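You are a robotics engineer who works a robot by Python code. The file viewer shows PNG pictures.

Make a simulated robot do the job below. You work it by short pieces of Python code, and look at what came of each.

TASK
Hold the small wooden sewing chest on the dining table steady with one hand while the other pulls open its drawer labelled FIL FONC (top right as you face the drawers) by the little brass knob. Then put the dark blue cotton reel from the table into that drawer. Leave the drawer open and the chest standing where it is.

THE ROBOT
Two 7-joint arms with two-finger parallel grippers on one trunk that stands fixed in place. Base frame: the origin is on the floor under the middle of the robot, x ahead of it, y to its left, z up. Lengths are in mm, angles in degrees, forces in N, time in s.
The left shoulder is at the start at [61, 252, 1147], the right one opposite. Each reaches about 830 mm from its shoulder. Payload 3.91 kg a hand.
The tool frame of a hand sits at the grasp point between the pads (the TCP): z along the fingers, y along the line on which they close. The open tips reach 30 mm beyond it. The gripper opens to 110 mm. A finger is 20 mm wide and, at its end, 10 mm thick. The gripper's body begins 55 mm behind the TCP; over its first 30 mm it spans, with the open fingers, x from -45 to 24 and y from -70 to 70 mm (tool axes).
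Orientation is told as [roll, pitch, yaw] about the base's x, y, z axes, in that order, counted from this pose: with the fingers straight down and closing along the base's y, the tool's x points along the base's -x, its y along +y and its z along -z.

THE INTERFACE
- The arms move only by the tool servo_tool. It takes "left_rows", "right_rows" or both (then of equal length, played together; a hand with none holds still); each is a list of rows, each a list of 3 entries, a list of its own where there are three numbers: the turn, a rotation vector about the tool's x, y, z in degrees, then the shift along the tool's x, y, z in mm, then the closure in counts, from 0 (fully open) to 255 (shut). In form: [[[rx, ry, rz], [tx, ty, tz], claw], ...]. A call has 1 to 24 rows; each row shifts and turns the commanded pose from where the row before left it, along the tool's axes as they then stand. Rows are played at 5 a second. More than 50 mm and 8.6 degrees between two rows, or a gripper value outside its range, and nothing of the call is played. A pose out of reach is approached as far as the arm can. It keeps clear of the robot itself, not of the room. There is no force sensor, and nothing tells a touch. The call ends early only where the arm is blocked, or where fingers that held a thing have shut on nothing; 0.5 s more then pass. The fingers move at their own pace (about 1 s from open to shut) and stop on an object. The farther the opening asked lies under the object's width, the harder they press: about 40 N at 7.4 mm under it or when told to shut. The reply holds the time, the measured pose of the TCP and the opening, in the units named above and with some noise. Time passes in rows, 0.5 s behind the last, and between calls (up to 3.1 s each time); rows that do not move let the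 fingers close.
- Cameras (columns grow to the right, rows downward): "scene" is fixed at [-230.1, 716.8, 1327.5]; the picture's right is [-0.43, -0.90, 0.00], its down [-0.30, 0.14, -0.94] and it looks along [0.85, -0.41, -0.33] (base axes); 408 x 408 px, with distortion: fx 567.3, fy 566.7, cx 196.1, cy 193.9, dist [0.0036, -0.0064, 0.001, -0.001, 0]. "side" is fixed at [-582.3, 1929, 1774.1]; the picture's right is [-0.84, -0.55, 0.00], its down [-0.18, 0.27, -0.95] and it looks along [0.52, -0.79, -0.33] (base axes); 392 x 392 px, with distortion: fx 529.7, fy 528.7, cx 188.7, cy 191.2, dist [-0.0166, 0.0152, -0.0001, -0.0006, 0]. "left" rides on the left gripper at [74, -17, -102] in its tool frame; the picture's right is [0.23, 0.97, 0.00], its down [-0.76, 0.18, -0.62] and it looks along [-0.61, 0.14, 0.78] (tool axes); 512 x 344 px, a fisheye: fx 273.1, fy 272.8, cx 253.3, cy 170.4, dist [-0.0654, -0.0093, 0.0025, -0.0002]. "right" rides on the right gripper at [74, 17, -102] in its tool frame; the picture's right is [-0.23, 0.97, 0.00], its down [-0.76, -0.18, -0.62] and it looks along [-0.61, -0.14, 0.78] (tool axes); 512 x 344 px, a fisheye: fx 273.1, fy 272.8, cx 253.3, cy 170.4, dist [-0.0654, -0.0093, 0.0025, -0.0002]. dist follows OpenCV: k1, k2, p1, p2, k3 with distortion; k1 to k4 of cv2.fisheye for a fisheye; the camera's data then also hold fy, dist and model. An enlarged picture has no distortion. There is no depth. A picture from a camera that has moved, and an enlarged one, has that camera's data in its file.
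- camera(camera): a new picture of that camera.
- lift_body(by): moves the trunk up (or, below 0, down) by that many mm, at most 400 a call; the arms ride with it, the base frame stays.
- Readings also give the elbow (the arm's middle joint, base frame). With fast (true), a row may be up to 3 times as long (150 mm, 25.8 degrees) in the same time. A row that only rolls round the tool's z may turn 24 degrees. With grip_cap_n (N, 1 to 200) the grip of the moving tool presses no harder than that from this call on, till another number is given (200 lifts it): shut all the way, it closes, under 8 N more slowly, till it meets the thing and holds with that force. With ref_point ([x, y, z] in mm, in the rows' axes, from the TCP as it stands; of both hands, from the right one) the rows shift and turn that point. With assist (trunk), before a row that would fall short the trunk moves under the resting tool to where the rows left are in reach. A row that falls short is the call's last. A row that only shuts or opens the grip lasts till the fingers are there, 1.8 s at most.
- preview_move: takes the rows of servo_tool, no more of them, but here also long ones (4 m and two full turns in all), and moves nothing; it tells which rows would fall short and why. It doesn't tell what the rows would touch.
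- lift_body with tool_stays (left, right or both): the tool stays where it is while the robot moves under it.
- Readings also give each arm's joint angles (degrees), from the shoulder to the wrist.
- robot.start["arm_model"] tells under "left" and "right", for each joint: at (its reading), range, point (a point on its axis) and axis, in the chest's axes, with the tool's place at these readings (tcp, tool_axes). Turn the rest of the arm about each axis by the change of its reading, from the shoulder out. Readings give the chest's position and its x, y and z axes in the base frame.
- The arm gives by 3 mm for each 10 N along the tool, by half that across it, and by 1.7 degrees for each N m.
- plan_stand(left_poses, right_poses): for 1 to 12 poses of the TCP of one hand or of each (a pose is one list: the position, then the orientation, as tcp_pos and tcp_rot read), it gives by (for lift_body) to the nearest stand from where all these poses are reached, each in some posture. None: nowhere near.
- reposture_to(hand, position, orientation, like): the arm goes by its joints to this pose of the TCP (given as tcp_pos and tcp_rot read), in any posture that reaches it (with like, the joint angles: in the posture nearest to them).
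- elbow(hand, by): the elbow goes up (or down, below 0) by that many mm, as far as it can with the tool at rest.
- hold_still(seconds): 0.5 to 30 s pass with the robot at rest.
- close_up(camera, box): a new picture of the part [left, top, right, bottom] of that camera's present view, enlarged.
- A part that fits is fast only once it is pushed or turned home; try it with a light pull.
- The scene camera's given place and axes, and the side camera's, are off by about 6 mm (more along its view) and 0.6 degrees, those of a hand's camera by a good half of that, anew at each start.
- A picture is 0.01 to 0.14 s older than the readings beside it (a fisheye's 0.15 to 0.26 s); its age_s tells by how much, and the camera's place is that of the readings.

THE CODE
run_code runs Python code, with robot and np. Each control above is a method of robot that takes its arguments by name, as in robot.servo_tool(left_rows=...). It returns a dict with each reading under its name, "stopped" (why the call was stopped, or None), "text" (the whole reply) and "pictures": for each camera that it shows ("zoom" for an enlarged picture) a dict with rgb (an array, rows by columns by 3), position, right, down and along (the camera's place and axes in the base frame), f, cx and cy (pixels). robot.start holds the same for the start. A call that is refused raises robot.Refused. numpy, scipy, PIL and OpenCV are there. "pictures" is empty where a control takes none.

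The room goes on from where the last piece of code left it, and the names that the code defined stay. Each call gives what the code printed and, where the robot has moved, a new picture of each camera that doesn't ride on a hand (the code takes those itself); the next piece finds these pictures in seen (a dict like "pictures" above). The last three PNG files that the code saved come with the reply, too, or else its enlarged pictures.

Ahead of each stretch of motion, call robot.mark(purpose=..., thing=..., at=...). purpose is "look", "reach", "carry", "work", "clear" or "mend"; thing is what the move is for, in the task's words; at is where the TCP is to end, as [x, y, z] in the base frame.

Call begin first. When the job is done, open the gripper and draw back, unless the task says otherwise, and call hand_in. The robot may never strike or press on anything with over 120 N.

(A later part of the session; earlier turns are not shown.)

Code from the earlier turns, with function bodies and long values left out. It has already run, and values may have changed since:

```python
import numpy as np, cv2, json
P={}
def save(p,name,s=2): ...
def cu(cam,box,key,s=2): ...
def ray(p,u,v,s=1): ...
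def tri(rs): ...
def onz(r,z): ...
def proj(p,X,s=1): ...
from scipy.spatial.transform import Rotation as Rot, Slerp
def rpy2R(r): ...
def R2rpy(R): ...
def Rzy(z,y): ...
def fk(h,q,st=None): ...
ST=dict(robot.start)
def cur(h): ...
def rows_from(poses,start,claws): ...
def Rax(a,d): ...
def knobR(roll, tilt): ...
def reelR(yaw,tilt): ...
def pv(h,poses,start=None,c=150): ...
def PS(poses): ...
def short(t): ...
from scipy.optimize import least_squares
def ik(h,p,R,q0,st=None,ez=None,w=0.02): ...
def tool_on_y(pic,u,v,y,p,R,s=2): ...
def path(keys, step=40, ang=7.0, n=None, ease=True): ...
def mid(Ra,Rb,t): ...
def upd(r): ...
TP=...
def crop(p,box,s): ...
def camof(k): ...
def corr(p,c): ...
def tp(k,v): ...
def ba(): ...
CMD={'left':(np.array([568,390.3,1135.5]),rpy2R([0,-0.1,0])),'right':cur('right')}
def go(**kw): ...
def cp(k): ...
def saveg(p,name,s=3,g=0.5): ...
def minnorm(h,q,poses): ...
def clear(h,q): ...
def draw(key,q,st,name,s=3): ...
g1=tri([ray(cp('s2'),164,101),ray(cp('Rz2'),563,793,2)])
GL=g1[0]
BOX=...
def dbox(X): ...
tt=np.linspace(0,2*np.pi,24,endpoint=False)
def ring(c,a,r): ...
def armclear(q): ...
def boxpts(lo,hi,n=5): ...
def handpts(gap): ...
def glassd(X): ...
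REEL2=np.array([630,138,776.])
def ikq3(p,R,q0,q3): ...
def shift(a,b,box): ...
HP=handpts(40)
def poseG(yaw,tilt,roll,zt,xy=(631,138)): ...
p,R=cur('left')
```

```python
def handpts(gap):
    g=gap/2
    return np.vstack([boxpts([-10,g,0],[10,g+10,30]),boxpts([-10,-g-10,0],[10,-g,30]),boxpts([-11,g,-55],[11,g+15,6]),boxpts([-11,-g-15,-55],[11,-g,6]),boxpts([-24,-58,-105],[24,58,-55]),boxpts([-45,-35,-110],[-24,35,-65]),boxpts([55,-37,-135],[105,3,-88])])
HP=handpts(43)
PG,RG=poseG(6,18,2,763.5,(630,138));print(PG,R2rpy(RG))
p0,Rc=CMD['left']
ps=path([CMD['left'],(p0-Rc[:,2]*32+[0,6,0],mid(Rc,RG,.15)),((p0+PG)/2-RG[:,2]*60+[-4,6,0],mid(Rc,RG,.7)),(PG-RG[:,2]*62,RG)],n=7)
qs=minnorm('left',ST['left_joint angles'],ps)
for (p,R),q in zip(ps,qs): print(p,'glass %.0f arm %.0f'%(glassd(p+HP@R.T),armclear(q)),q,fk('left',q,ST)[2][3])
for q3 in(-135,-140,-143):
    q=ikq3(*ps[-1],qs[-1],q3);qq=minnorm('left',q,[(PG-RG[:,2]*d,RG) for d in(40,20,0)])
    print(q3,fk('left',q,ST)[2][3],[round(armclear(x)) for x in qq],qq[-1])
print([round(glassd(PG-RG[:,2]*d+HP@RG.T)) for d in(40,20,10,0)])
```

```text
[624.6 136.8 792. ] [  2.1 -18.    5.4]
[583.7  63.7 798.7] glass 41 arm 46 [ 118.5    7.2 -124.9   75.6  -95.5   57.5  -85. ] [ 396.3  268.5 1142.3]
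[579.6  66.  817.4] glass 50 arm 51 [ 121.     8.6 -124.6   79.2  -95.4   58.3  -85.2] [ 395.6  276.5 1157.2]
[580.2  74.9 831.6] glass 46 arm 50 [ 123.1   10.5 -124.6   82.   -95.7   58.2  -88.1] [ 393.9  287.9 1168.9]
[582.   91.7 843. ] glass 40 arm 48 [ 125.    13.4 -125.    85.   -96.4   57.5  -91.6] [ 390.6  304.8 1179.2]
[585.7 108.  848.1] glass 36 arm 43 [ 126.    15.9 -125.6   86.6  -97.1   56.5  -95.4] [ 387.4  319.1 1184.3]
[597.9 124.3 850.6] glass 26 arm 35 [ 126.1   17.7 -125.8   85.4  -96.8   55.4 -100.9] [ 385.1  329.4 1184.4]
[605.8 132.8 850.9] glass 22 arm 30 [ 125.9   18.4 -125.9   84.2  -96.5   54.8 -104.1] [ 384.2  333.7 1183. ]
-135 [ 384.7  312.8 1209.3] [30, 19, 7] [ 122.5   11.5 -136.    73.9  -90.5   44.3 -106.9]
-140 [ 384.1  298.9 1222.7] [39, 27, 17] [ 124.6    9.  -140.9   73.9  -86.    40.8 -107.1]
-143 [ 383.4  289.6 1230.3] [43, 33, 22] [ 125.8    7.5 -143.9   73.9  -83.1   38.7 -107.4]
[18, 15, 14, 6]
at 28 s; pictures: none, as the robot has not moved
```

```python
for a in [(3,22,3),(5,23,3),(5,24,3),(2,21,4)]:
    p,R=poseG(*a,764,(631.2,138.3));q=ikq3(p,R,ST['left_joint angles'],-143);print(a,round(glassd(p+HP@R.T)),round(armclear(q)))
PG,RG=poseG(5,23,3.5,761.5,(628.7,137.6))
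ps=path([CMD['left'],(p0-Rc[:,2]*32+[0,6,0],mid(Rc,RG,.15)),((p0+PG)/2-RG[:,2]*58+[0,6,0],mid(Rc,RG,.7)),(PG-RG[:,2]*58,RG)],n=8)
qs=minnorm('left',ST['left_joint angles'],ps)
print([(round(glassd(p+HP@R.T)),round(armclear(q))) for (p,R),q in zip(ps,qs)])
assert min(armclear(q) for q in qs)>22
robot.mark(purpose='mend',thing='dark blue cotton reel (missed at the first grasp)',at=[float(x) for x in PG])
r=go(left=(ps,[235,210,185,165,150,150,150,150]),grip_cap_n=200)
q=ikq3(*fk('left',ST['left_joint angles'],ST)[:2],ST['left_joint angles'],-142.5)
print('clear',armclear(ST['left_joint angles']),'raise by',fk('left',q,ST)[2][3][2]-fk('left',ST['left_joint angles'],ST)[2][3][2])
P['L5']=robot.camera(camera='left')['pictures']['left'];save(P['L5'],'L5.png')
```

```text
(3, 22, 3) 13 18
(5, 23, 3) 12 19
(5, 24, 3) 12 18
(2, 21, 4) 13 20
[(40, 46), (50, 51), (48, 53), (44, 51), (40, 49), (36, 43), (29, 34), (25, 29)]
time: 30.3
left_tcp_pos: [600.7, 132.5, 841.7]
left_tcp_rot: [3.9, -22.8, 3.6]
left_finger_gap: 45.2
left_joint angles: [124.9, 18.4, -126.6, 87.8, -106.3, 55.0, -96.5]
left_elbow: [387.4, 334.7, 1178.6]
right_tcp_pos: [419.0, -167.8, 1030.1]
right_tcp_rot: [63.5, -9.4, -18.0]
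right_finger_gap: 34.9
right_joint angles: [121.9, 76.6, -103.4, 134.6, -71.1, 21.6, -126.5]
right_elbow: [167.9, -567.8, 1149.9]
left joints allow a turn about the tool's z of: [70.0, -310.0]
trunk travel left (down, up): [-409.0, 105.0]
chest position: [43.6, 0.4, 1155.9]
chest axes: [[0.8996, -0.0001, -0.4367], [0.0, 1.0, -0.0001], [0.4367, 0.0001, 0.8996]]
left cmd [600.2 130.9 842.4] [  3.8 -23.    3.5] meas-cmd [ 0.5  1.6 -0.7]
right cmd [ 420. -170. 1030.] [ 63.5  -9.2 -17.8] meas-cmd [-1.   2.2  0.1]
clear 25.168183853912403 raise by 46.54831930077603
at 30 s; pictures: scene, side, L5.png
```

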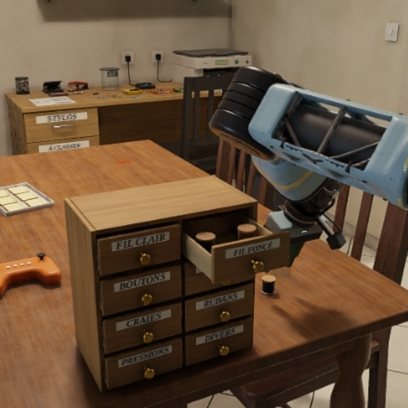

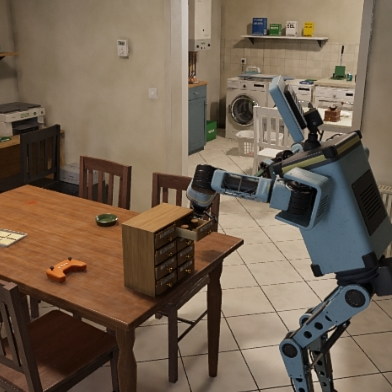

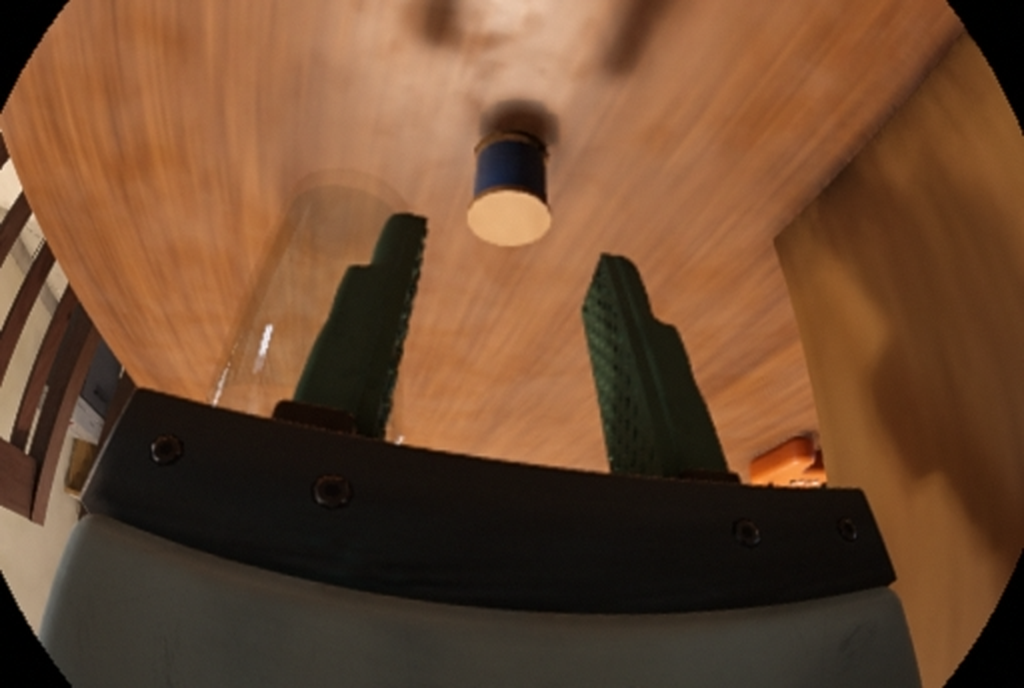

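```python
r=upd(robot.elbow(hand='left',by=47))
TP['L6']=cur('left')
qq=minnorm('left',ST['left_joint angles'],[(PG-RG[:,2]*d,RG) for d in(40,20,0)]);print(armclear(ST['left_joint angles']),[round(armclear(x)) for x in qq],qq[-1])
cu('left',[185,40,325,180],'L6z');saveg(P['L6z'],'L6z.png',2,0.7)
cu('right',[165,10,265,110],'R8z');saveg(P['R8z'],'R8z.png',2,0.7)
P['s16']=robot.close_up(camera='scene',box=[190,110,390,310])['pictures']['zoom']
draw('s16',ST['left_joint angles'],ST,'s16.png',3)
```

```text
time: 31.4
left_tcp_pos: [601.1, 132.3, 841.6]
left_tcp_rot: [3.9, -22.8, 3.7]
left_finger_gap: 45.2
left_joint angles: [133.4, 10.1, -141.9, 87.6, -96.1, 42.5, -93.2]
left_elbow: [384.0, 292.6, 1223.2]
right_tcp_pos: [419.1, -167.8, 1030.0]
right_tcp_rot: [63.5, -9.4, -18.0]
right_finger_gap: 34.9
right_joint angles: [121.8, 76.6, -103.5, 134.6, -71.1, 21.5, -126.6]
right_elbow: [166.1, -572.6, 1149.2]
trunk travel left (down, up): [-409.0, 105.0]
chest position: [43.5, 0.5, 1156.4]
chest axes: [[0.8999, -0.0001, -0.436], [0.0, 1.0, -0.0002], [0.436, 0.0002, 0.8999]]
50.776343365501255 [40, 30, 19] [ 124.8    7.9 -143.    77.   -96.8   39.2  -96.6]
L6z (512, 512, 3) {'position': array([496.1, 100.5, 906.5]), 'right': array([-0.3,  1. , -0. ]), 'down': array([0.4, 0.2, 0.9]), 'along': array([ 0.8,  0.3, -0.5]), 'f': 875.8, 'cx': 249.0, 'cy': 479.1, 'age_s': 0.17}
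R8z (512, 512, 3) {'position': array([ 315. , -222.5, 1077.9]), 'right': array([0.2, 0.4, 0.9]), 'down': array([ 0.5, -0.8,  0.2]), 'along': array([ 0.8,  0.4, -0.4]), 'f': 1016.6, 'cx': 434.3, 'cy': 741.3, 'age_s': 0.246}
at 31 s; pictures: scene, side, L6z.png, R8z.png, s16.png
```

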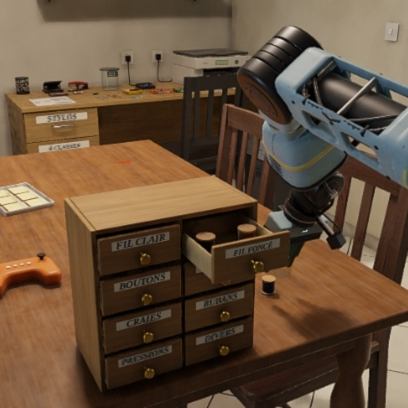

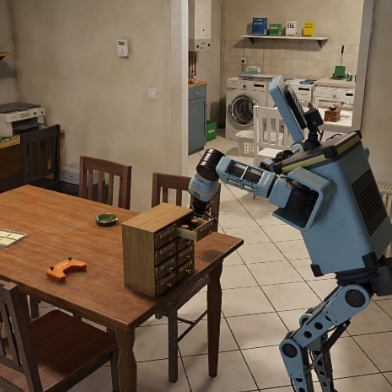

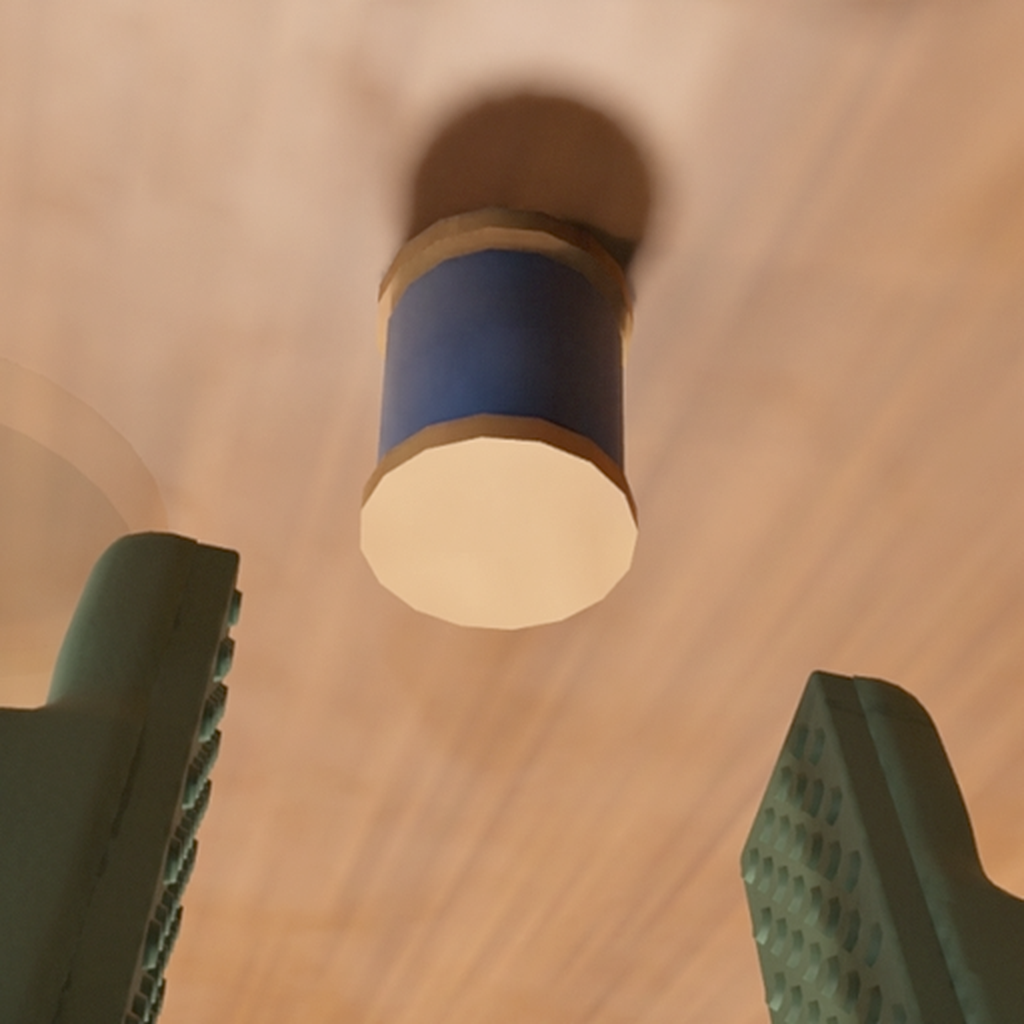

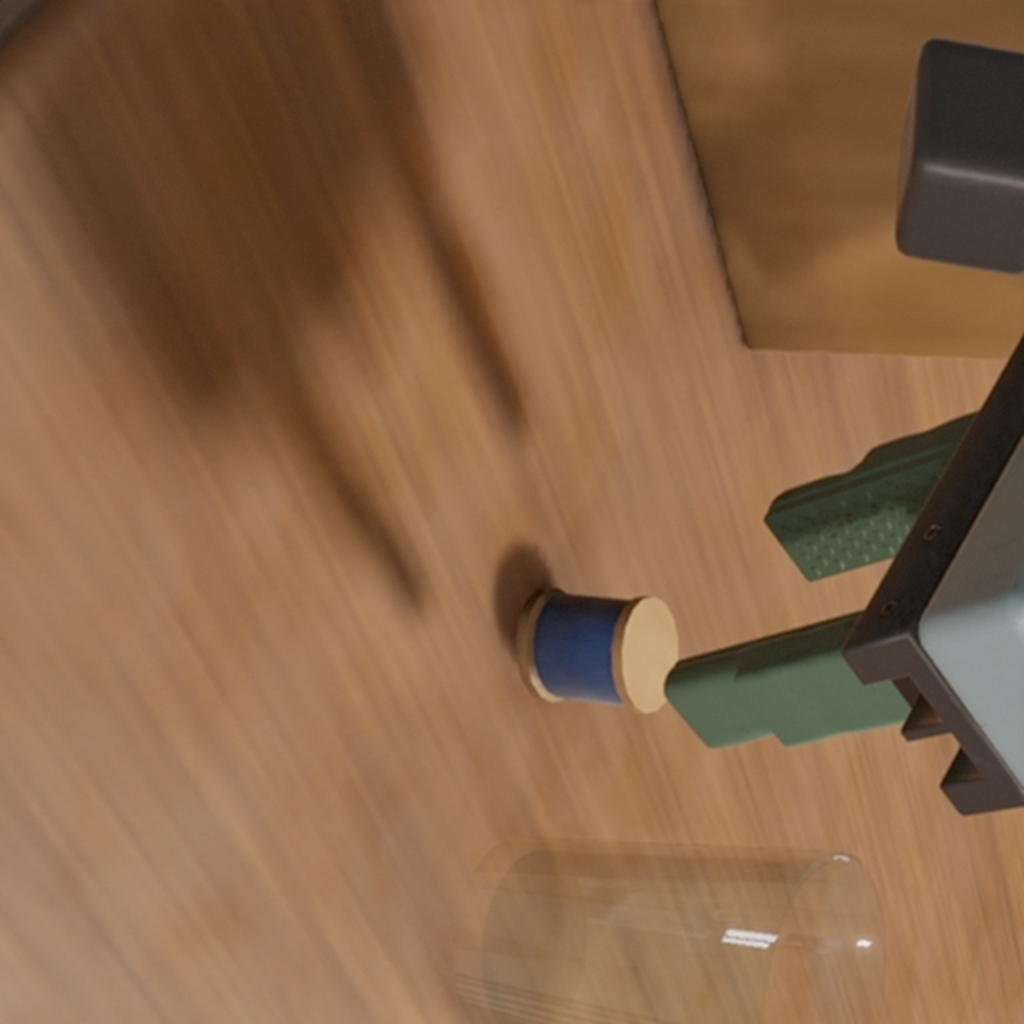

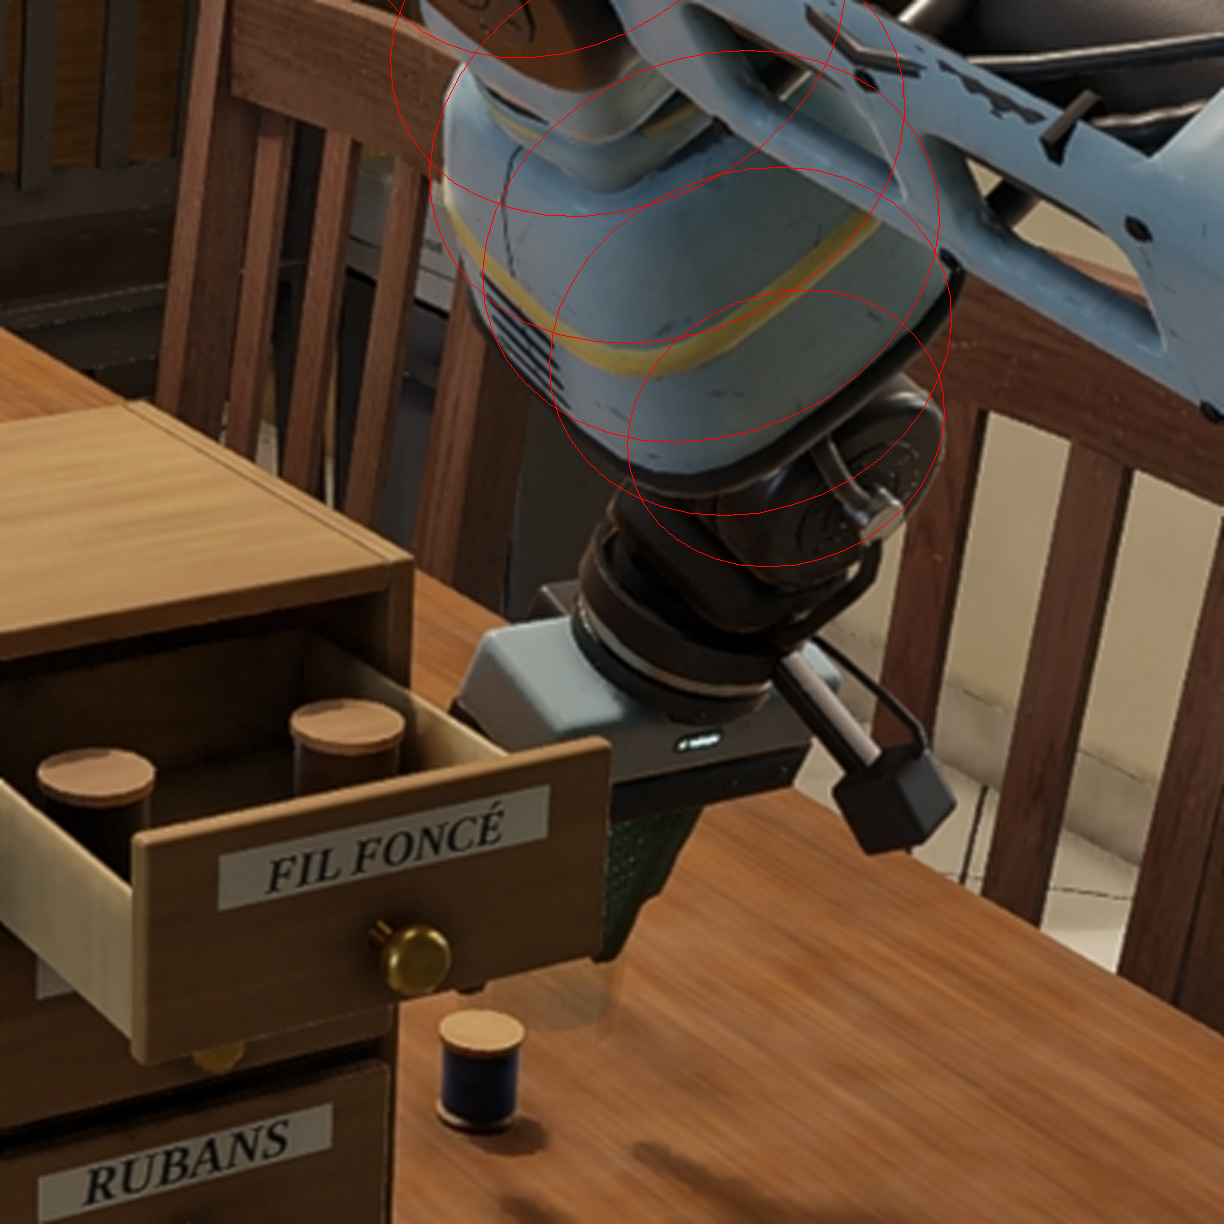

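```python
Rt=TP['L0'][1];NOM={k:Rt.T@P['L0'][k] for k in('right','down','along')};NOM['position']=np.array([74,-17,-102.])
def tcam(k,c): q=dict(P[k]);q.update(NOM);return corr(q,c)
FT=[([10,-55.8,30],'L1',1541,997,10),([-10,-55.8,30],'L1',1527,1308,10),([10,55.8,30],'L1',3534,1390,10),([-10,55.8,30],'L1',3407,1650,10),
([10,-28.2,30],'L2z',175,539,2),([10,28.2,30],'L2z',871,682,2),([-10,28.2,30],'L2z',794,869,2),([10,-23.3,30],'L6z',239,551,2),([10,23.3,30],'L6z',814,670,2),([-10,23.3,30],'L6z',741,862,2)]
def f(c):
    r=list(c/np.array([4,4,6,.2,.2,.2]))
    for X,k,u,v,s_ in FT:
        o,d=ray(tcam(k,c),u,v,s_);r+=list(np.cross(np.array(X)-o,d)/0.3)
    return r
sol=least_squares(f,np.zeros(6));CL=sol.x;print(CL,np.abs(sol.fun[6:]).max()*0.3)
def reel_tool(k,u,v,w,dia=28.0):
    pc=tcam(k,CL);o,d=ray(pc,u,v,2);return o+d*(dia*pc['f']*2/w)/(d@pc['along'])
for k,t,a in[('L2z','L2',(502,441,259)),('L6z','L6',(499,533,277))]:
    x=reel_tool(k,*a);print(k,x,tp(t,x))
off=np.mean([np.array(uv)-proj(cp('R8z'),tp('L6',w),2) for w,uv in[([10,23.3,30],(764,520)),([-10,23.3,30],(809,581)),([10,-23.3,30],(679,661))]],0)
print(off,tri([ray(cp('R8z'),*(np.array([650,654])-off),2),(tp('L6',tcam('L6z',CL)['position']),TP['L6'][1]@ray(tcam('L6z',CL),499,533,2)[1])]))
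```

```text
[-1.  -3.3  6.  -0.1 -0.   0.4] 0.5933493362842199
L2z [-0.1  0.1 87.5] [591.6  66.2 776.1]
L6z [-2.5  0.3 69.8] [630.  139.2 778.4]
[ 6.  19.4] (array([628.9, 138.9, 779.3]), [0.1, 0.1])
at 31 s; pictures: none, as the robot has not moved
```

```python
ps=[(PG-RG[:,2]*d,RG) for d in [51,39,26,14,5,0]]
r=go(left=(ps,[150,150,150,150,158,166]))
TP['L7']=cur('left');print(armclear(ST['left_joint angles']))
cu('left',[185,80,325,220],'L7z');saveg(P['L7z'],'L7z.png',2,0.7)
cu('scene',[240,225,325,310],'s17');saveg(P['s17'],'s17.png',2,0.7)
cu('right',[165,30,265,130],'R9z');saveg(P['R9z'],'R9z.png',2,0.7)
```

```text
time: 33.0
left_tcp_pos: [620.7, 135.8, 789.5]
left_tcp_rot: [4.0, -22.6, 3.3]
left_finger_gap: 38.1
left_joint angles: [119.5, 13.9, -131.0, 77.4, -105.1, 48.1, -99.3]
left_elbow: [390.0, 306.9, 1145.9]
right_tcp_pos: [419.0, -167.9, 1030.2]
right_tcp_rot: [63.5, -9.4, -18.0]
right_finger_gap: 34.9
right_joint angles: [121.9, 76.6, -103.4, 134.6, -71.1, 21.7, -126.4]
right_elbow: [166.0, -566.7, 1150.2]
left joints allow a turn about the tool's z of: [70.0, -310.0]
trunk travel left (down, up): [-409.0, 105.0]
chest position: [43.6, 0.3, 1155.7]
chest axes: [[0.8994, 0.0, -0.4371], [0.0, 1.0, 0.0], [0.4371, 0.0, 0.8994]]
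left cmd [622.5 136.1 789.1] [  3.8 -23.    3.5] meas-cmd [-1.8 -0.3  0.4]
right cmd [ 420. -170. 1030.] [ 63.5  -9.2 -17.8] meas-cmd [-1.   2.1  0.2]
0.0
L7z (512, 512, 3) {'position': array([516.7, 106.1, 854.3]), 'right': array([-0.3,  1. , -0. ]), 'down': array([0.4, 0.2, 0.9]), 'along': array([ 0.8,  0.2, -0.5]), 'f': 926.5, 'cx': 249.1, 'cy': 333.7, 'age_s': 0.19}
s17 (408, 408, 3) {'position': array([-230.1,  716.8, 1327.5]), 'right': array([-0.4, -0.9,  0. ]), 'down': array([-0.3,  0.1, -0.9]), 'along': array([ 0.9, -0.4, -0.3]), 'f': 2721.2, 'cx': -210.6, 'cy': -149.4, 'age_s': 0.032}
R9z (512, 512, 3) {'position': array([ 314.9, -222.6, 1078.1]), 'right': array([0.2, 0.4, 0.9]), 'down': array([ 0.5, -0.8,  0.2]), 'along': array([ 0.8,  0.4, -0.4]), 'f': 1111.0, 'cx': 442.0, 'cy': 677.9, 'age_s': 0.233}
at 33 s; pictures: scene, side, L7z.png, s17.png, R9z.png
```

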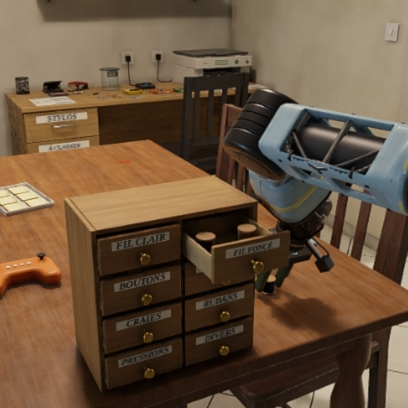

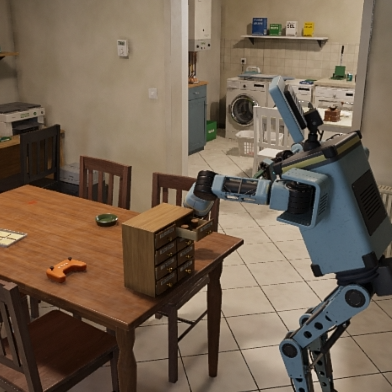

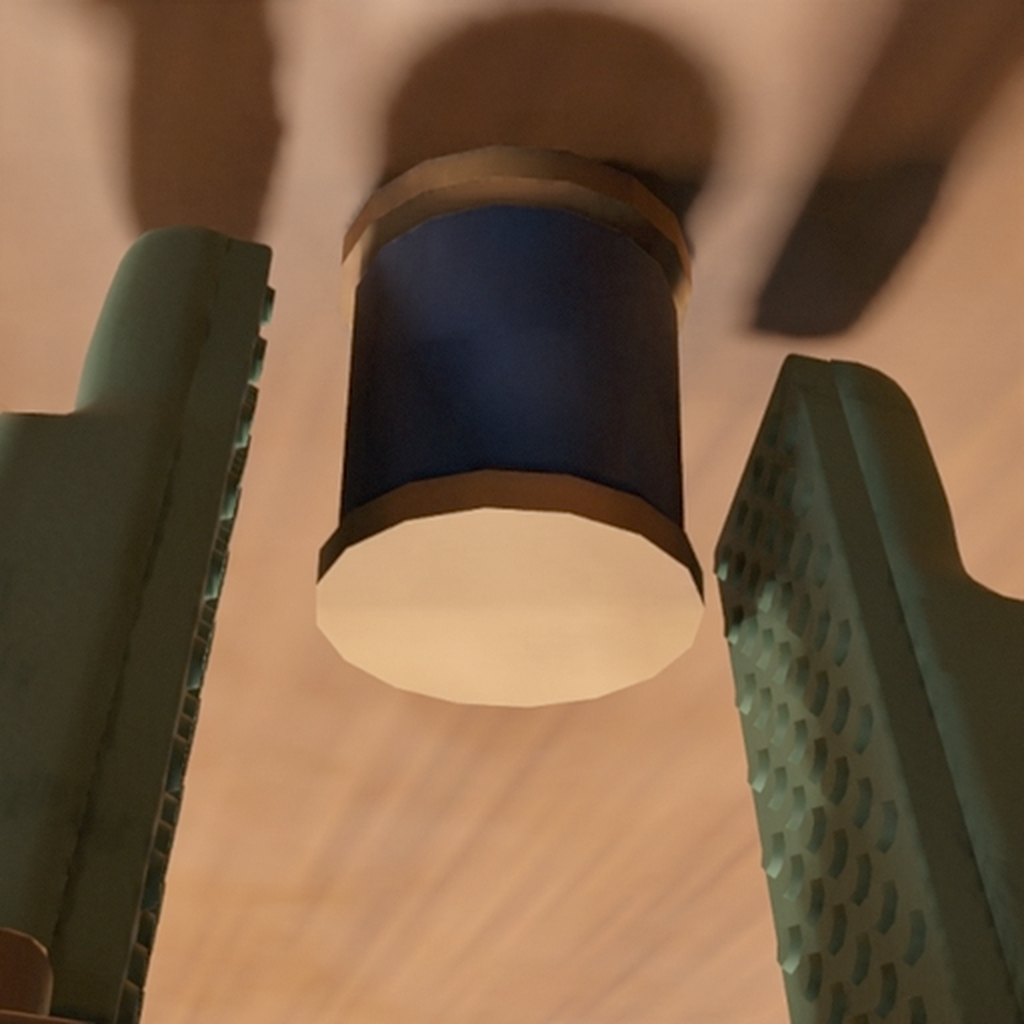

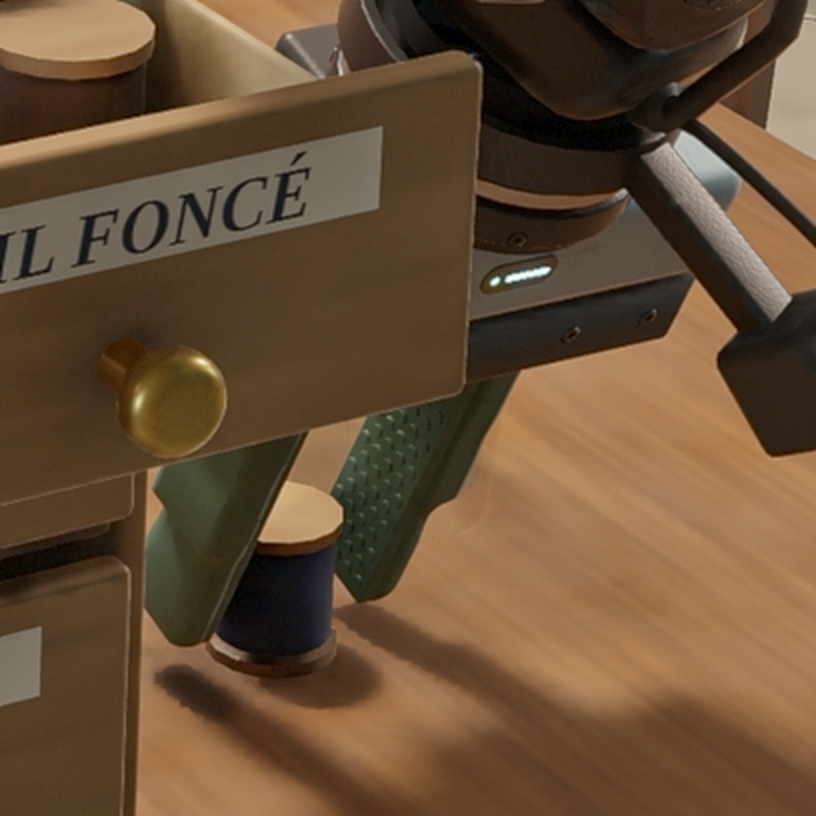

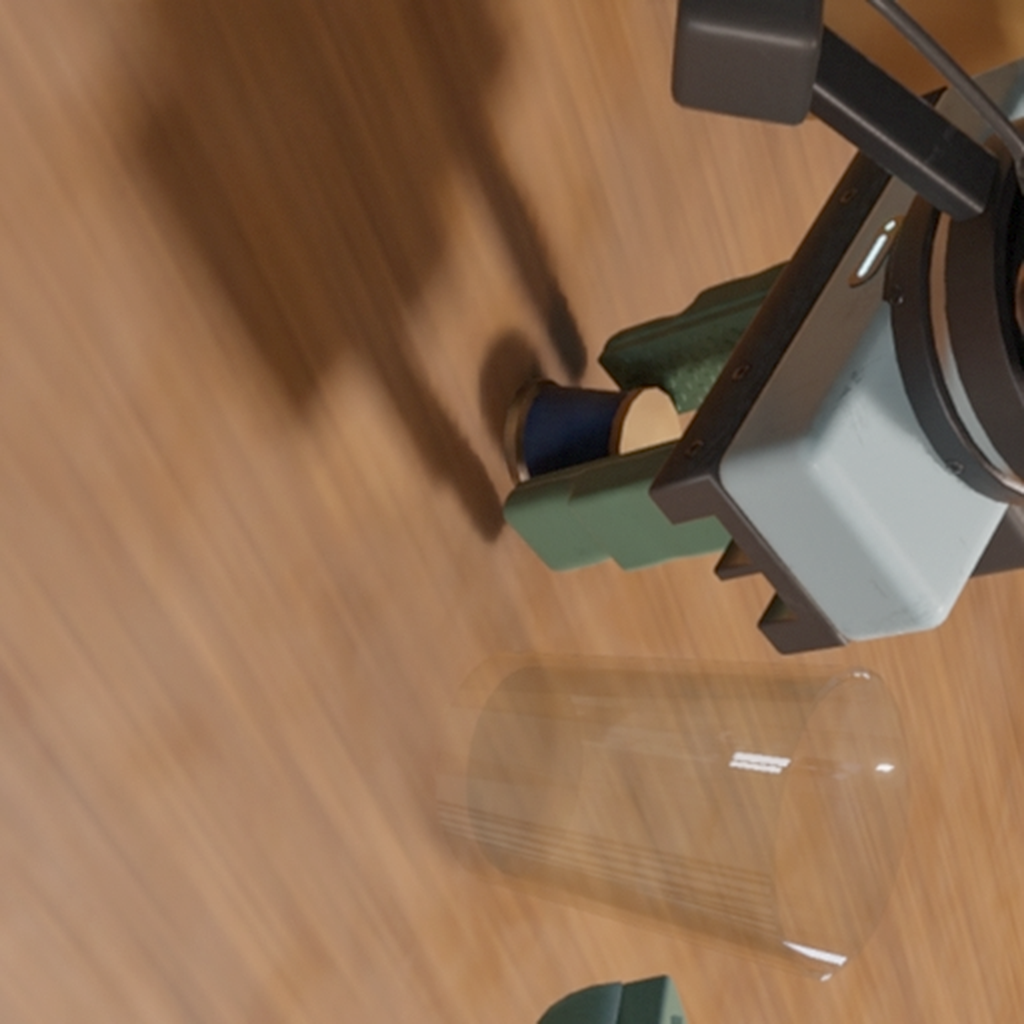

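```python
print(reel_tool('L7z',510,607,387))
cu('scene',[220,160,320,260],'s18');saveg(P['s18'],'s18.png',3,0.8)
cu('side',[170,180,230,240],'d11');saveg(P['d11'],'d11.png',3,0.8)
P['s19']=robot.close_up(camera='scene',box=[50,160,290,400])['pictures']['zoom']
print('chest shift px',shift('s1','s19',(90,200,340,340)))
p,R,pts=fk('left',ST['left_joint angles'],ST);a=pts[4]-pts[5];a/=np.linalg.norm(a)
for c in ([481,266,1018],[386,273,1006],[440,275,991]):
    v=np.array(c)-pts[5];print(c,'along',v@a,'radial',np.linalg.norm(np.cross(v,a)))
cu('right',[270,0,420,90],'R10z');saveg(P['R10z'],'R10z.png',2,0.8)
```

```text
[-5.5  1.5 12.1]
s18 (408, 408, 3) {'position': array([-230.1,  716.8, 1327.5]), 'right': array([-0.4, -0.9,  0. ]), 'down': array([-0.3,  0.1, -0.9]), 'along': array([ 0.9, -0.4, -0.3]), 'f': 2311.0, 'cx': -97.3, 'cy': 138.3, 'age_s': 0.032}
d11 (392, 392, 3) {'position': array([-582.3, 1929. , 1774.1]), 'right': array([-0.8, -0.5,  0. ]), 'down': array([-0.2,  0.3, -0.9]), 'along': array([ 0.5, -0.8, -0.3]), 'f': 3454.3, 'cx': 122.0, 'cy': 73.2, 'age_s': 0.035}
chest shift px (0.983, [0.023000000044703484, 0.039000000804662704])
[481, 266, 1018] along 159.32464376601777 radial 61.48533705902529
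[386, 273, 1006] along 197.27612432003238 radial 114.83998804278214
[440, 275, 991] along 166.25674127864525 radial 96.91447062771103
R10z (512, 512, 3) {'position': array([ 314.9, -222.6, 1078.1]), 'right': array([0.2, 0.4, 0.9]), 'down': array([ 0.5, -0.8,  0.2]), 'along': array([ 0.8,  0.4, -0.4]), 'f': 584.2, 'cx': -37.2, 'cy': 626.1, 'age_s': 0.233}
at 33 s; pictures: s18.png, d11.png, R10z.png
```

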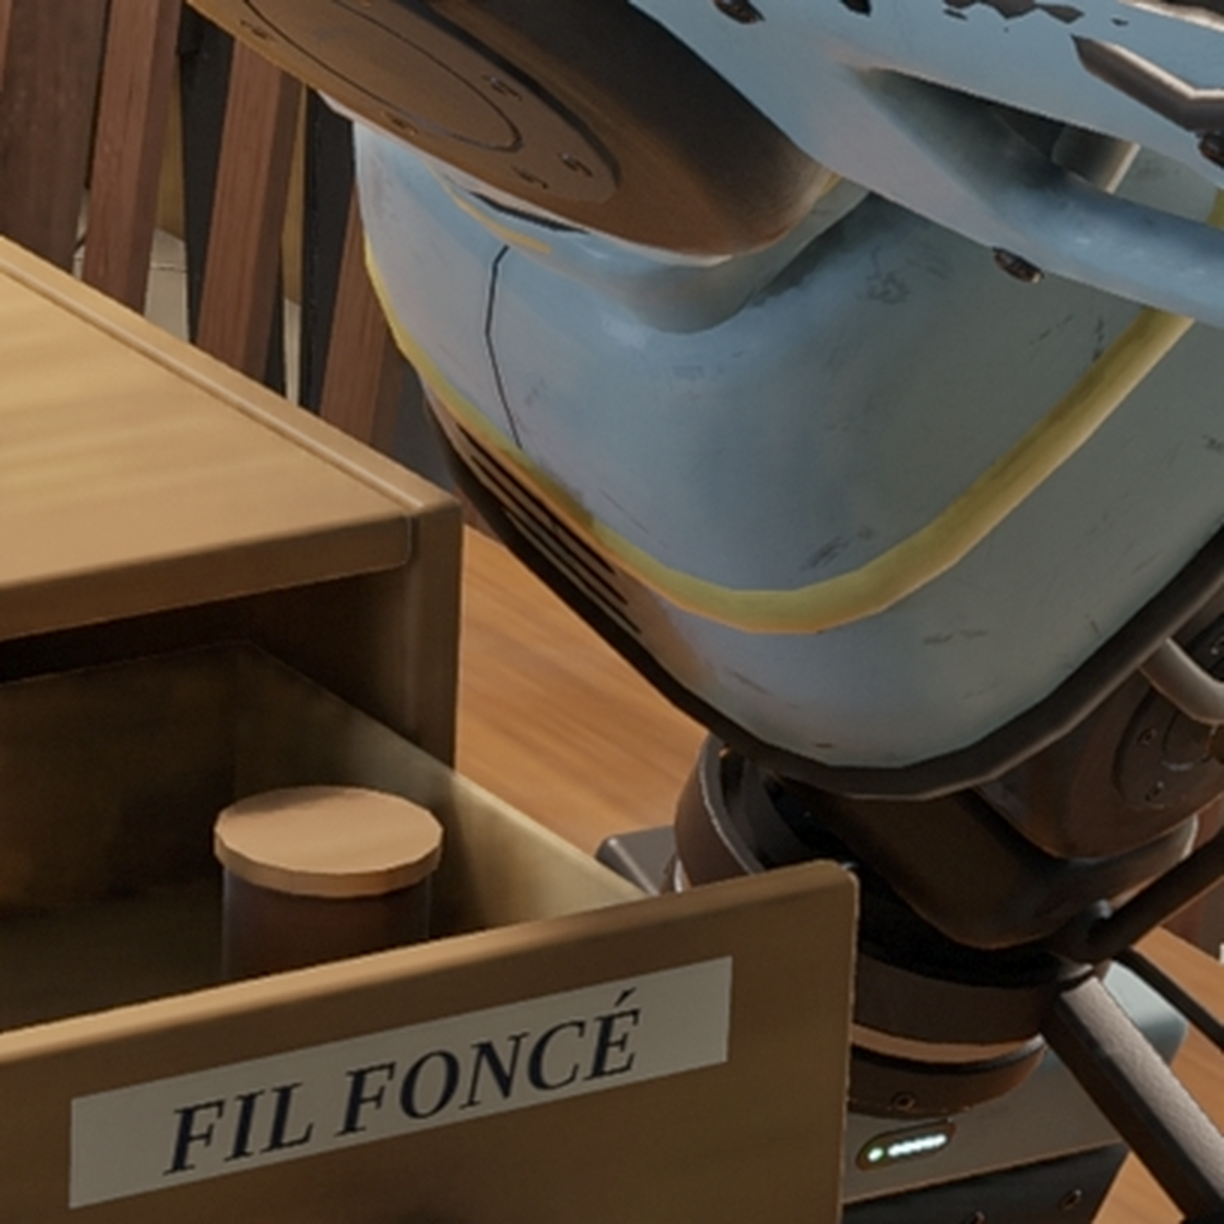

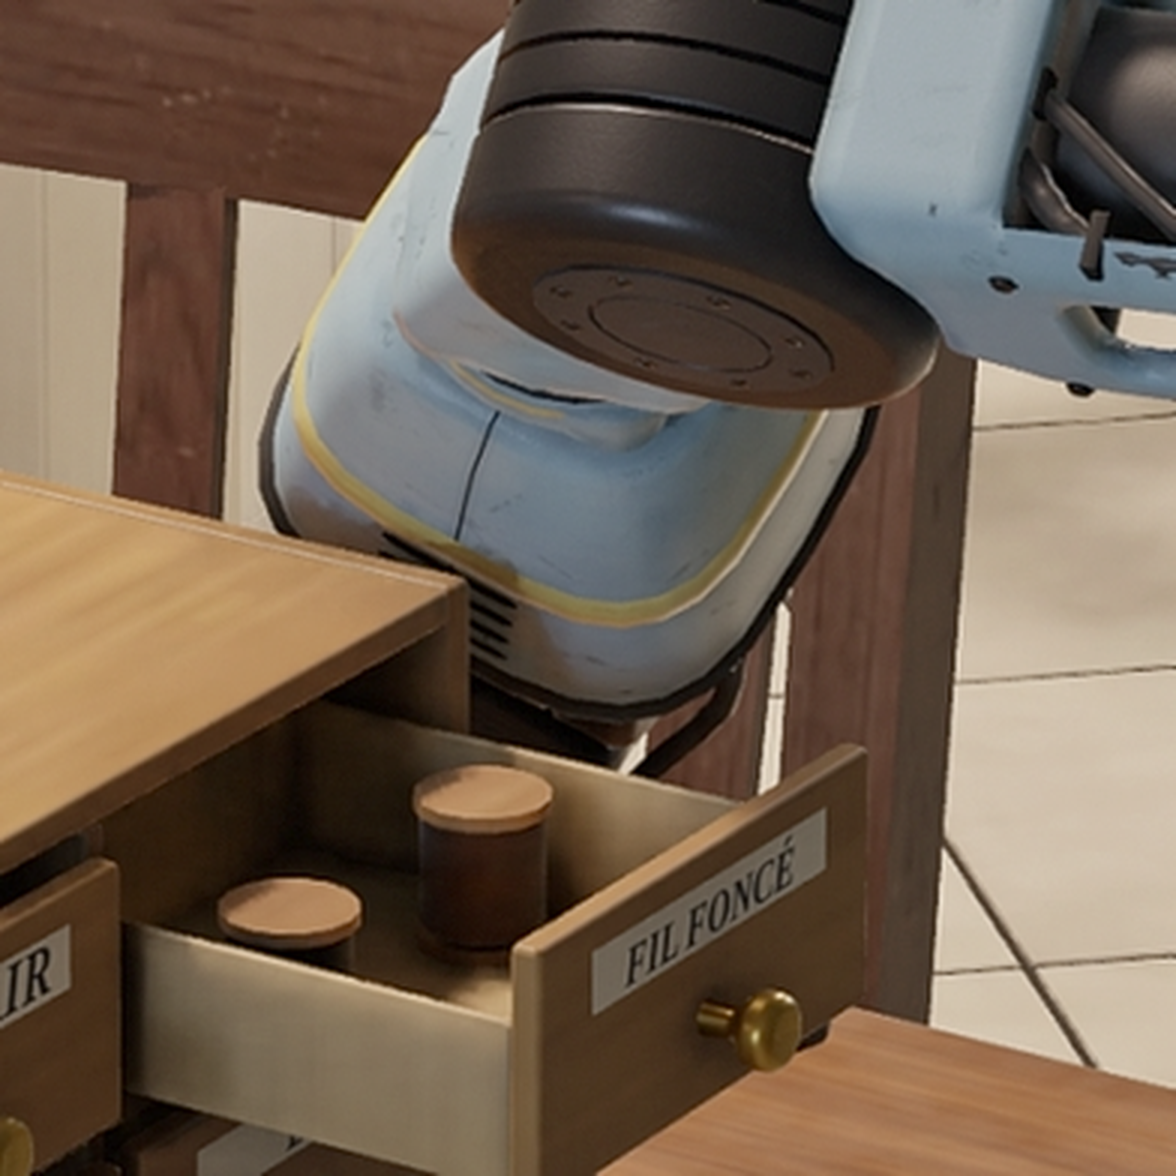

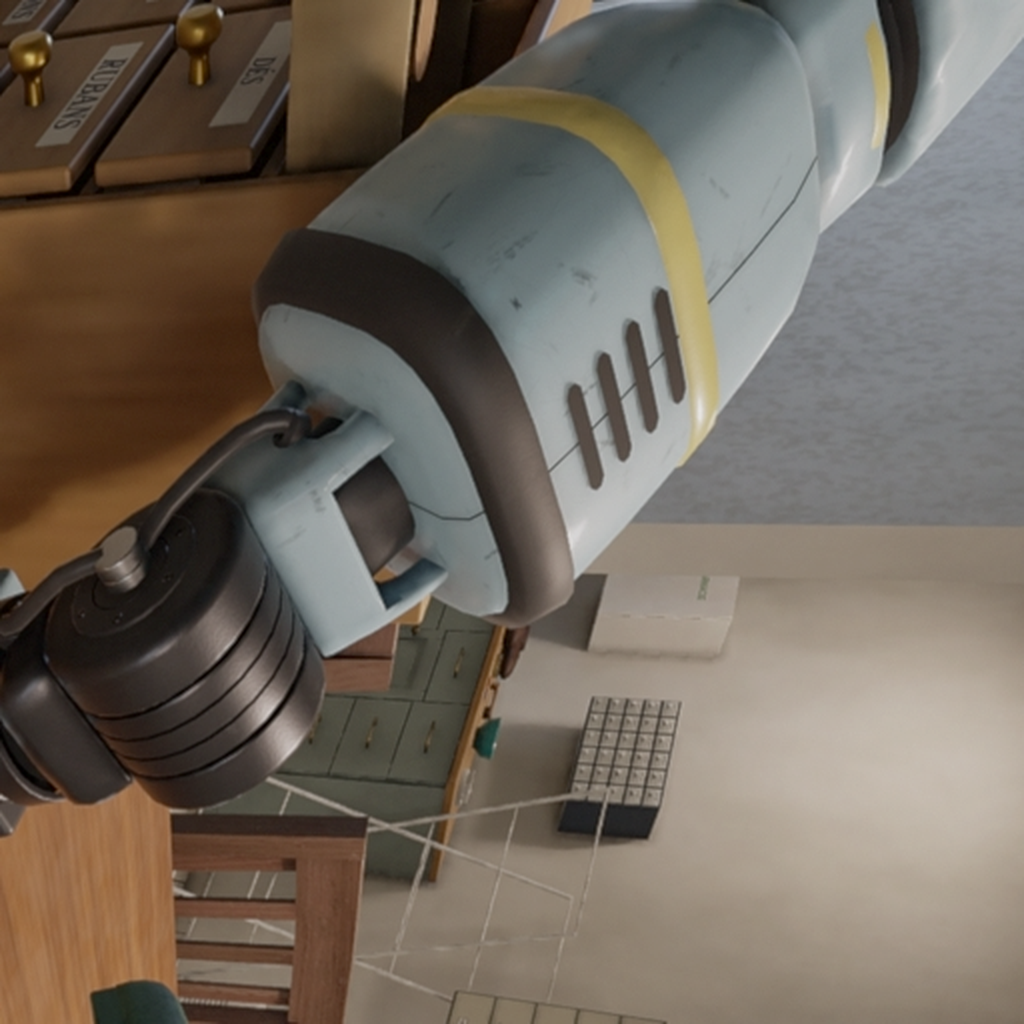

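```python
PG2=PG+[3,0,0]
r=go(left=([(PG2,RG),(PG2,RG)],[174,198]))
TP['L8']=cur('left')
def corner():
    p,R,pts=fk('left',ST['left_joint angles'],ST);a=pts[4]-pts[5];a/=np.linalg.norm(a);return np.linalg.norm(np.cross(np.array([481,266,1018])-pts[5],a))
print(corner())
cu('left',[185,80,325,220],'L8z');saveg(P['L8z'],'L8z.png',2,0.7)
cu('scene',[240,225,325,310],'s20');saveg(P['s20'],'s20.png',2,0.7)
```

```text
time: 33.6
left_tcp_pos: [625.3, 135.9, 788.8]
left_tcp_rot: [4.0, -22.7, 3.5]
left_finger_gap: 27.0
left_joint angles: [118.2, 14.3, -129.0, 76.1, -105.6, 49.3, -100.8]
left_elbow: [390.6, 311.3, 1139.0]
right_tcp_pos: [418.9, -168.0, 1030.1]
right_tcp_rot: [63.5, -9.4, -18.0]
right_finger_gap: 34.9
right_joint angles: [121.8, 76.6, -103.5, 134.6, -71.1, 21.6, -126.6]
right_elbow: [166.0, -566.7, 1150.2]
left joints allow a turn about the tool's z of: [70.0, -310.0]
trunk travel left (down, up): [-409.0, 105.0]
chest position: [43.4, 0.3, 1156.2]
chest axes: [[0.8999, 0.0, -0.4362], [0.0, 1.0, 0.0], [0.4362, 0.0, 0.8999]]
left cmd [625.5 136.1 789.1] [  3.8 -23.    3.5] meas-cmd [-0.2 -0.2 -0.3]
right cmd [ 420. -170. 1030.] [ 63.5  -9.2 -17.8] meas-cmd [-1.1  2.   0.1]
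58.491381973469544
L8z (512, 512, 3) {'position': array([520.2, 105.9, 855.8]), 'right': array([-0.3,  1. , -0. ]), 'down': array([0.4, 0.2, 0.9]), 'along': array([ 0.8,  0.2, -0.5]), 'f': 926.5, 'cx': 249.1, 'cy': 333.7, 'age_s': 0.172}
s20 (408, 408, 3) {'position': array([-230.1,  716.8, 1327.5]), 'right': array([-0.4, -0.9,  0. ]), 'down': array([-0.3,  0.1, -0.9]), 'along': array([ 0.9, -0.4, -0.3]), 'f': 2721.2, 'cx': -210.6, 'cy': -149.4, 'age_s': 0.047}
at 34 s; pictures: scene, side, L8z.png, s20.png
```

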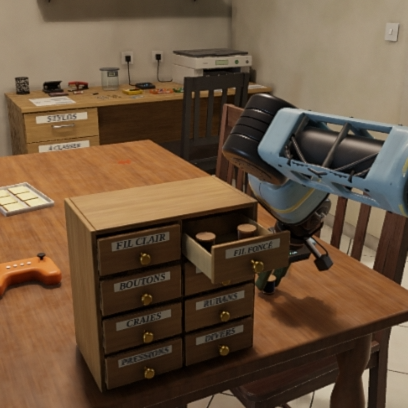

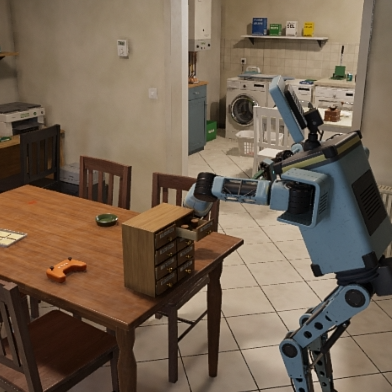

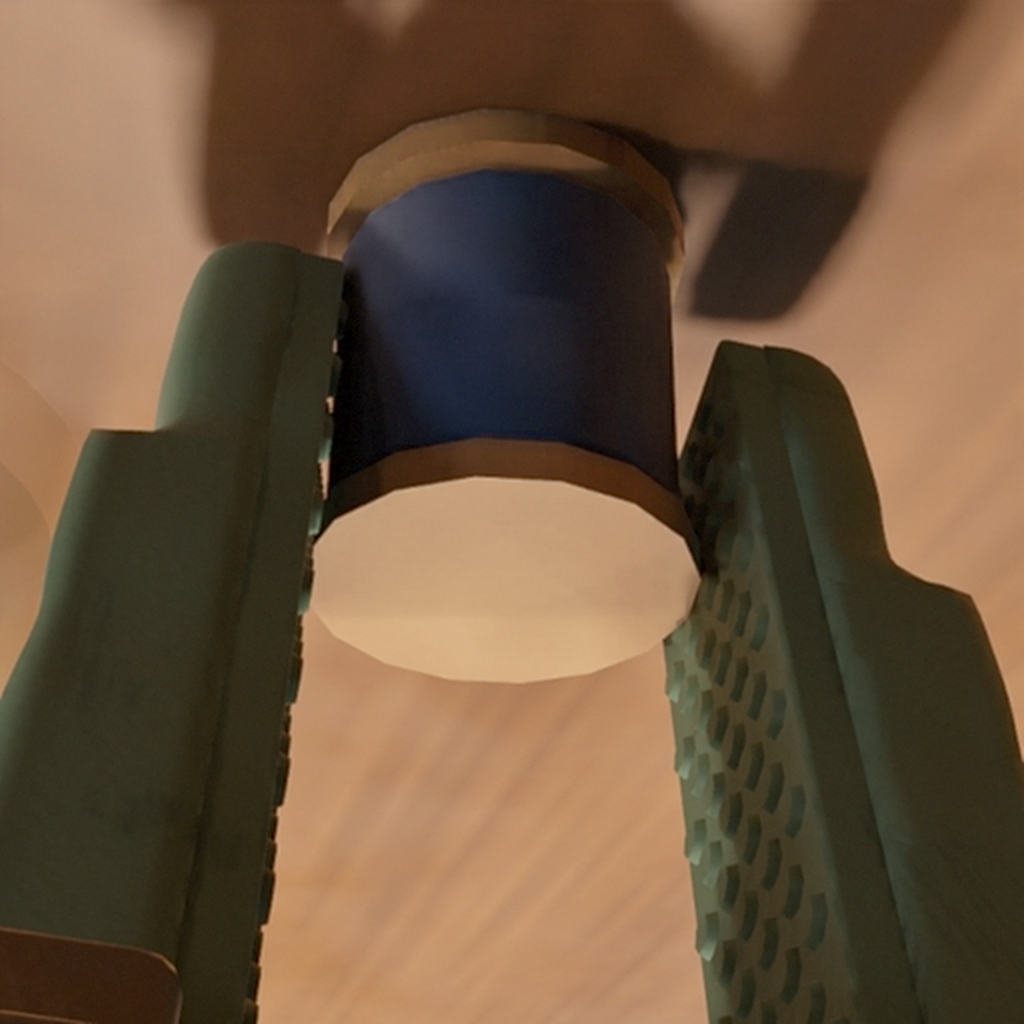

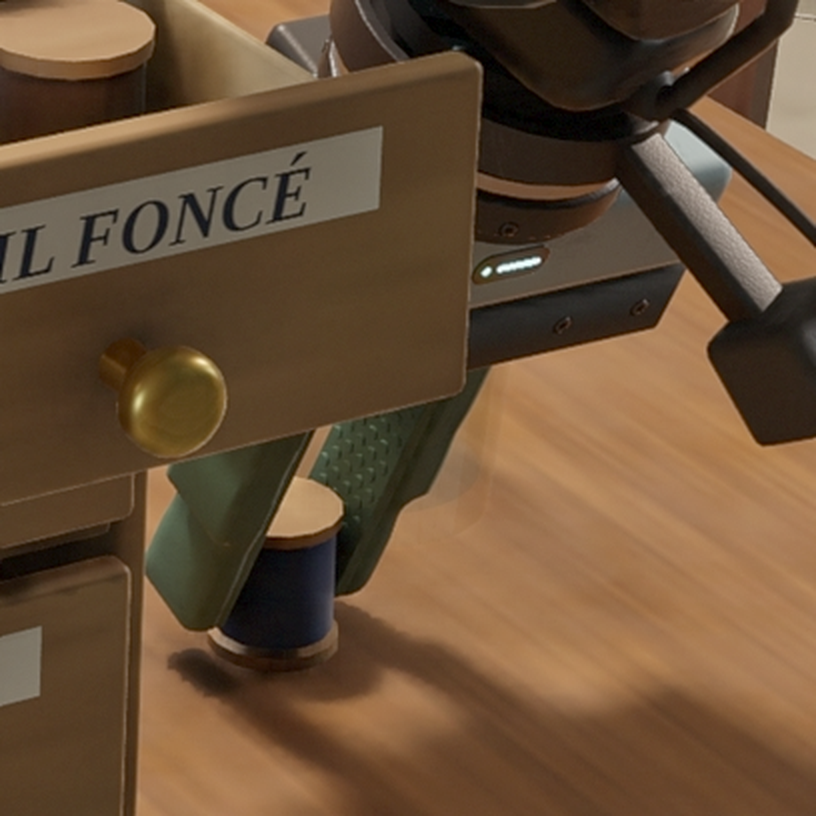

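```python
print(reel_tool('L8z',505,579,393))
robot.mark(purpose='carry',thing='dark blue cotton reel, into the FIL FONC drawer',at=[412,335,998])
dv=np.array([-0.3,-0.15,0.94])
r=go(left=([(PG2+dv*d,RG) for d in(8,24,45,60)],198))
print(corner())
cu('left',[185,80,325,220],'L9z');saveg(P['L9z'],'L9z.png',2,0.7)
cu('right',[165,10,265,110],'R11z');saveg(P['R11z'],'R11z.png',2,0.7);TP['L9']=cur('left')
```

```text
[-2.9  0.5 11.7]
time: 34.7
left_tcp_pos: [607.0, 126.8, 845.3]
left_tcp_rot: [4.0, -22.9, 3.5]
left_finger_gap: 27.2
left_joint angles: [123.5, 18.2, -123.8, 85.8, -106.3, 56.8, -98.8]
left_elbow: [385.2, 331.8, 1169.6]
right_tcp_pos: [418.9, -167.9, 1030.0]
right_tcp_rot: [63.5, -9.4, -18.0]
right_finger_gap: 34.9
right_joint angles: [122.0, 76.6, -103.4, 134.7, -71.1, 21.7, -126.4]
right_elbow: [166.0, -566.7, 1150.2]
left joints allow a turn about the tool's z of: [70.0, -310.0]
trunk travel left (down, up): [-409.0, 105.0]
chest position: [43.8, -0.3, 1153.8]
chest axes: [[0.8992, 0.0, -0.4375], [0.0, 1.0, 0.0], [0.4375, 0.0, 0.8992]]
left cmd [607.5 127.1 845.5] [  3.8 -23.    3.5] meas-cmd [-0.5 -0.3 -0.2]
right cmd [ 420. -170. 1030.] [ 63.5  -9.2 -17.8] meas-cmd [-1.1  2.1  0. ]
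89.21001287817748
L9z (512, 512, 3) {'position': array([503. ,  94.7, 910. ]), 'right': array([-0.3,  1. , -0. ]), 'down': array([0.4, 0.2, 0.9]), 'along': array([ 0.8,  0.2, -0.5]), 'f': 926.5, 'cx': 249.1, 'cy': 333.7, 'age_s': 0.186}
R11z (512, 512, 3) {'position': array([ 314.8, -222.7, 1077.9]), 'right': array([0.2, 0.4, 0.9]), 'down': array([ 0.5, -0.8,  0.2]), 'along': array([ 0.8,  0.4, -0.4]), 'f': 1016.6, 'cx': 434.3, 'cy': 741.3, 'age_s': 0.229}
at 35 s; pictures: scene, side, L9z.png, R11z.png
```

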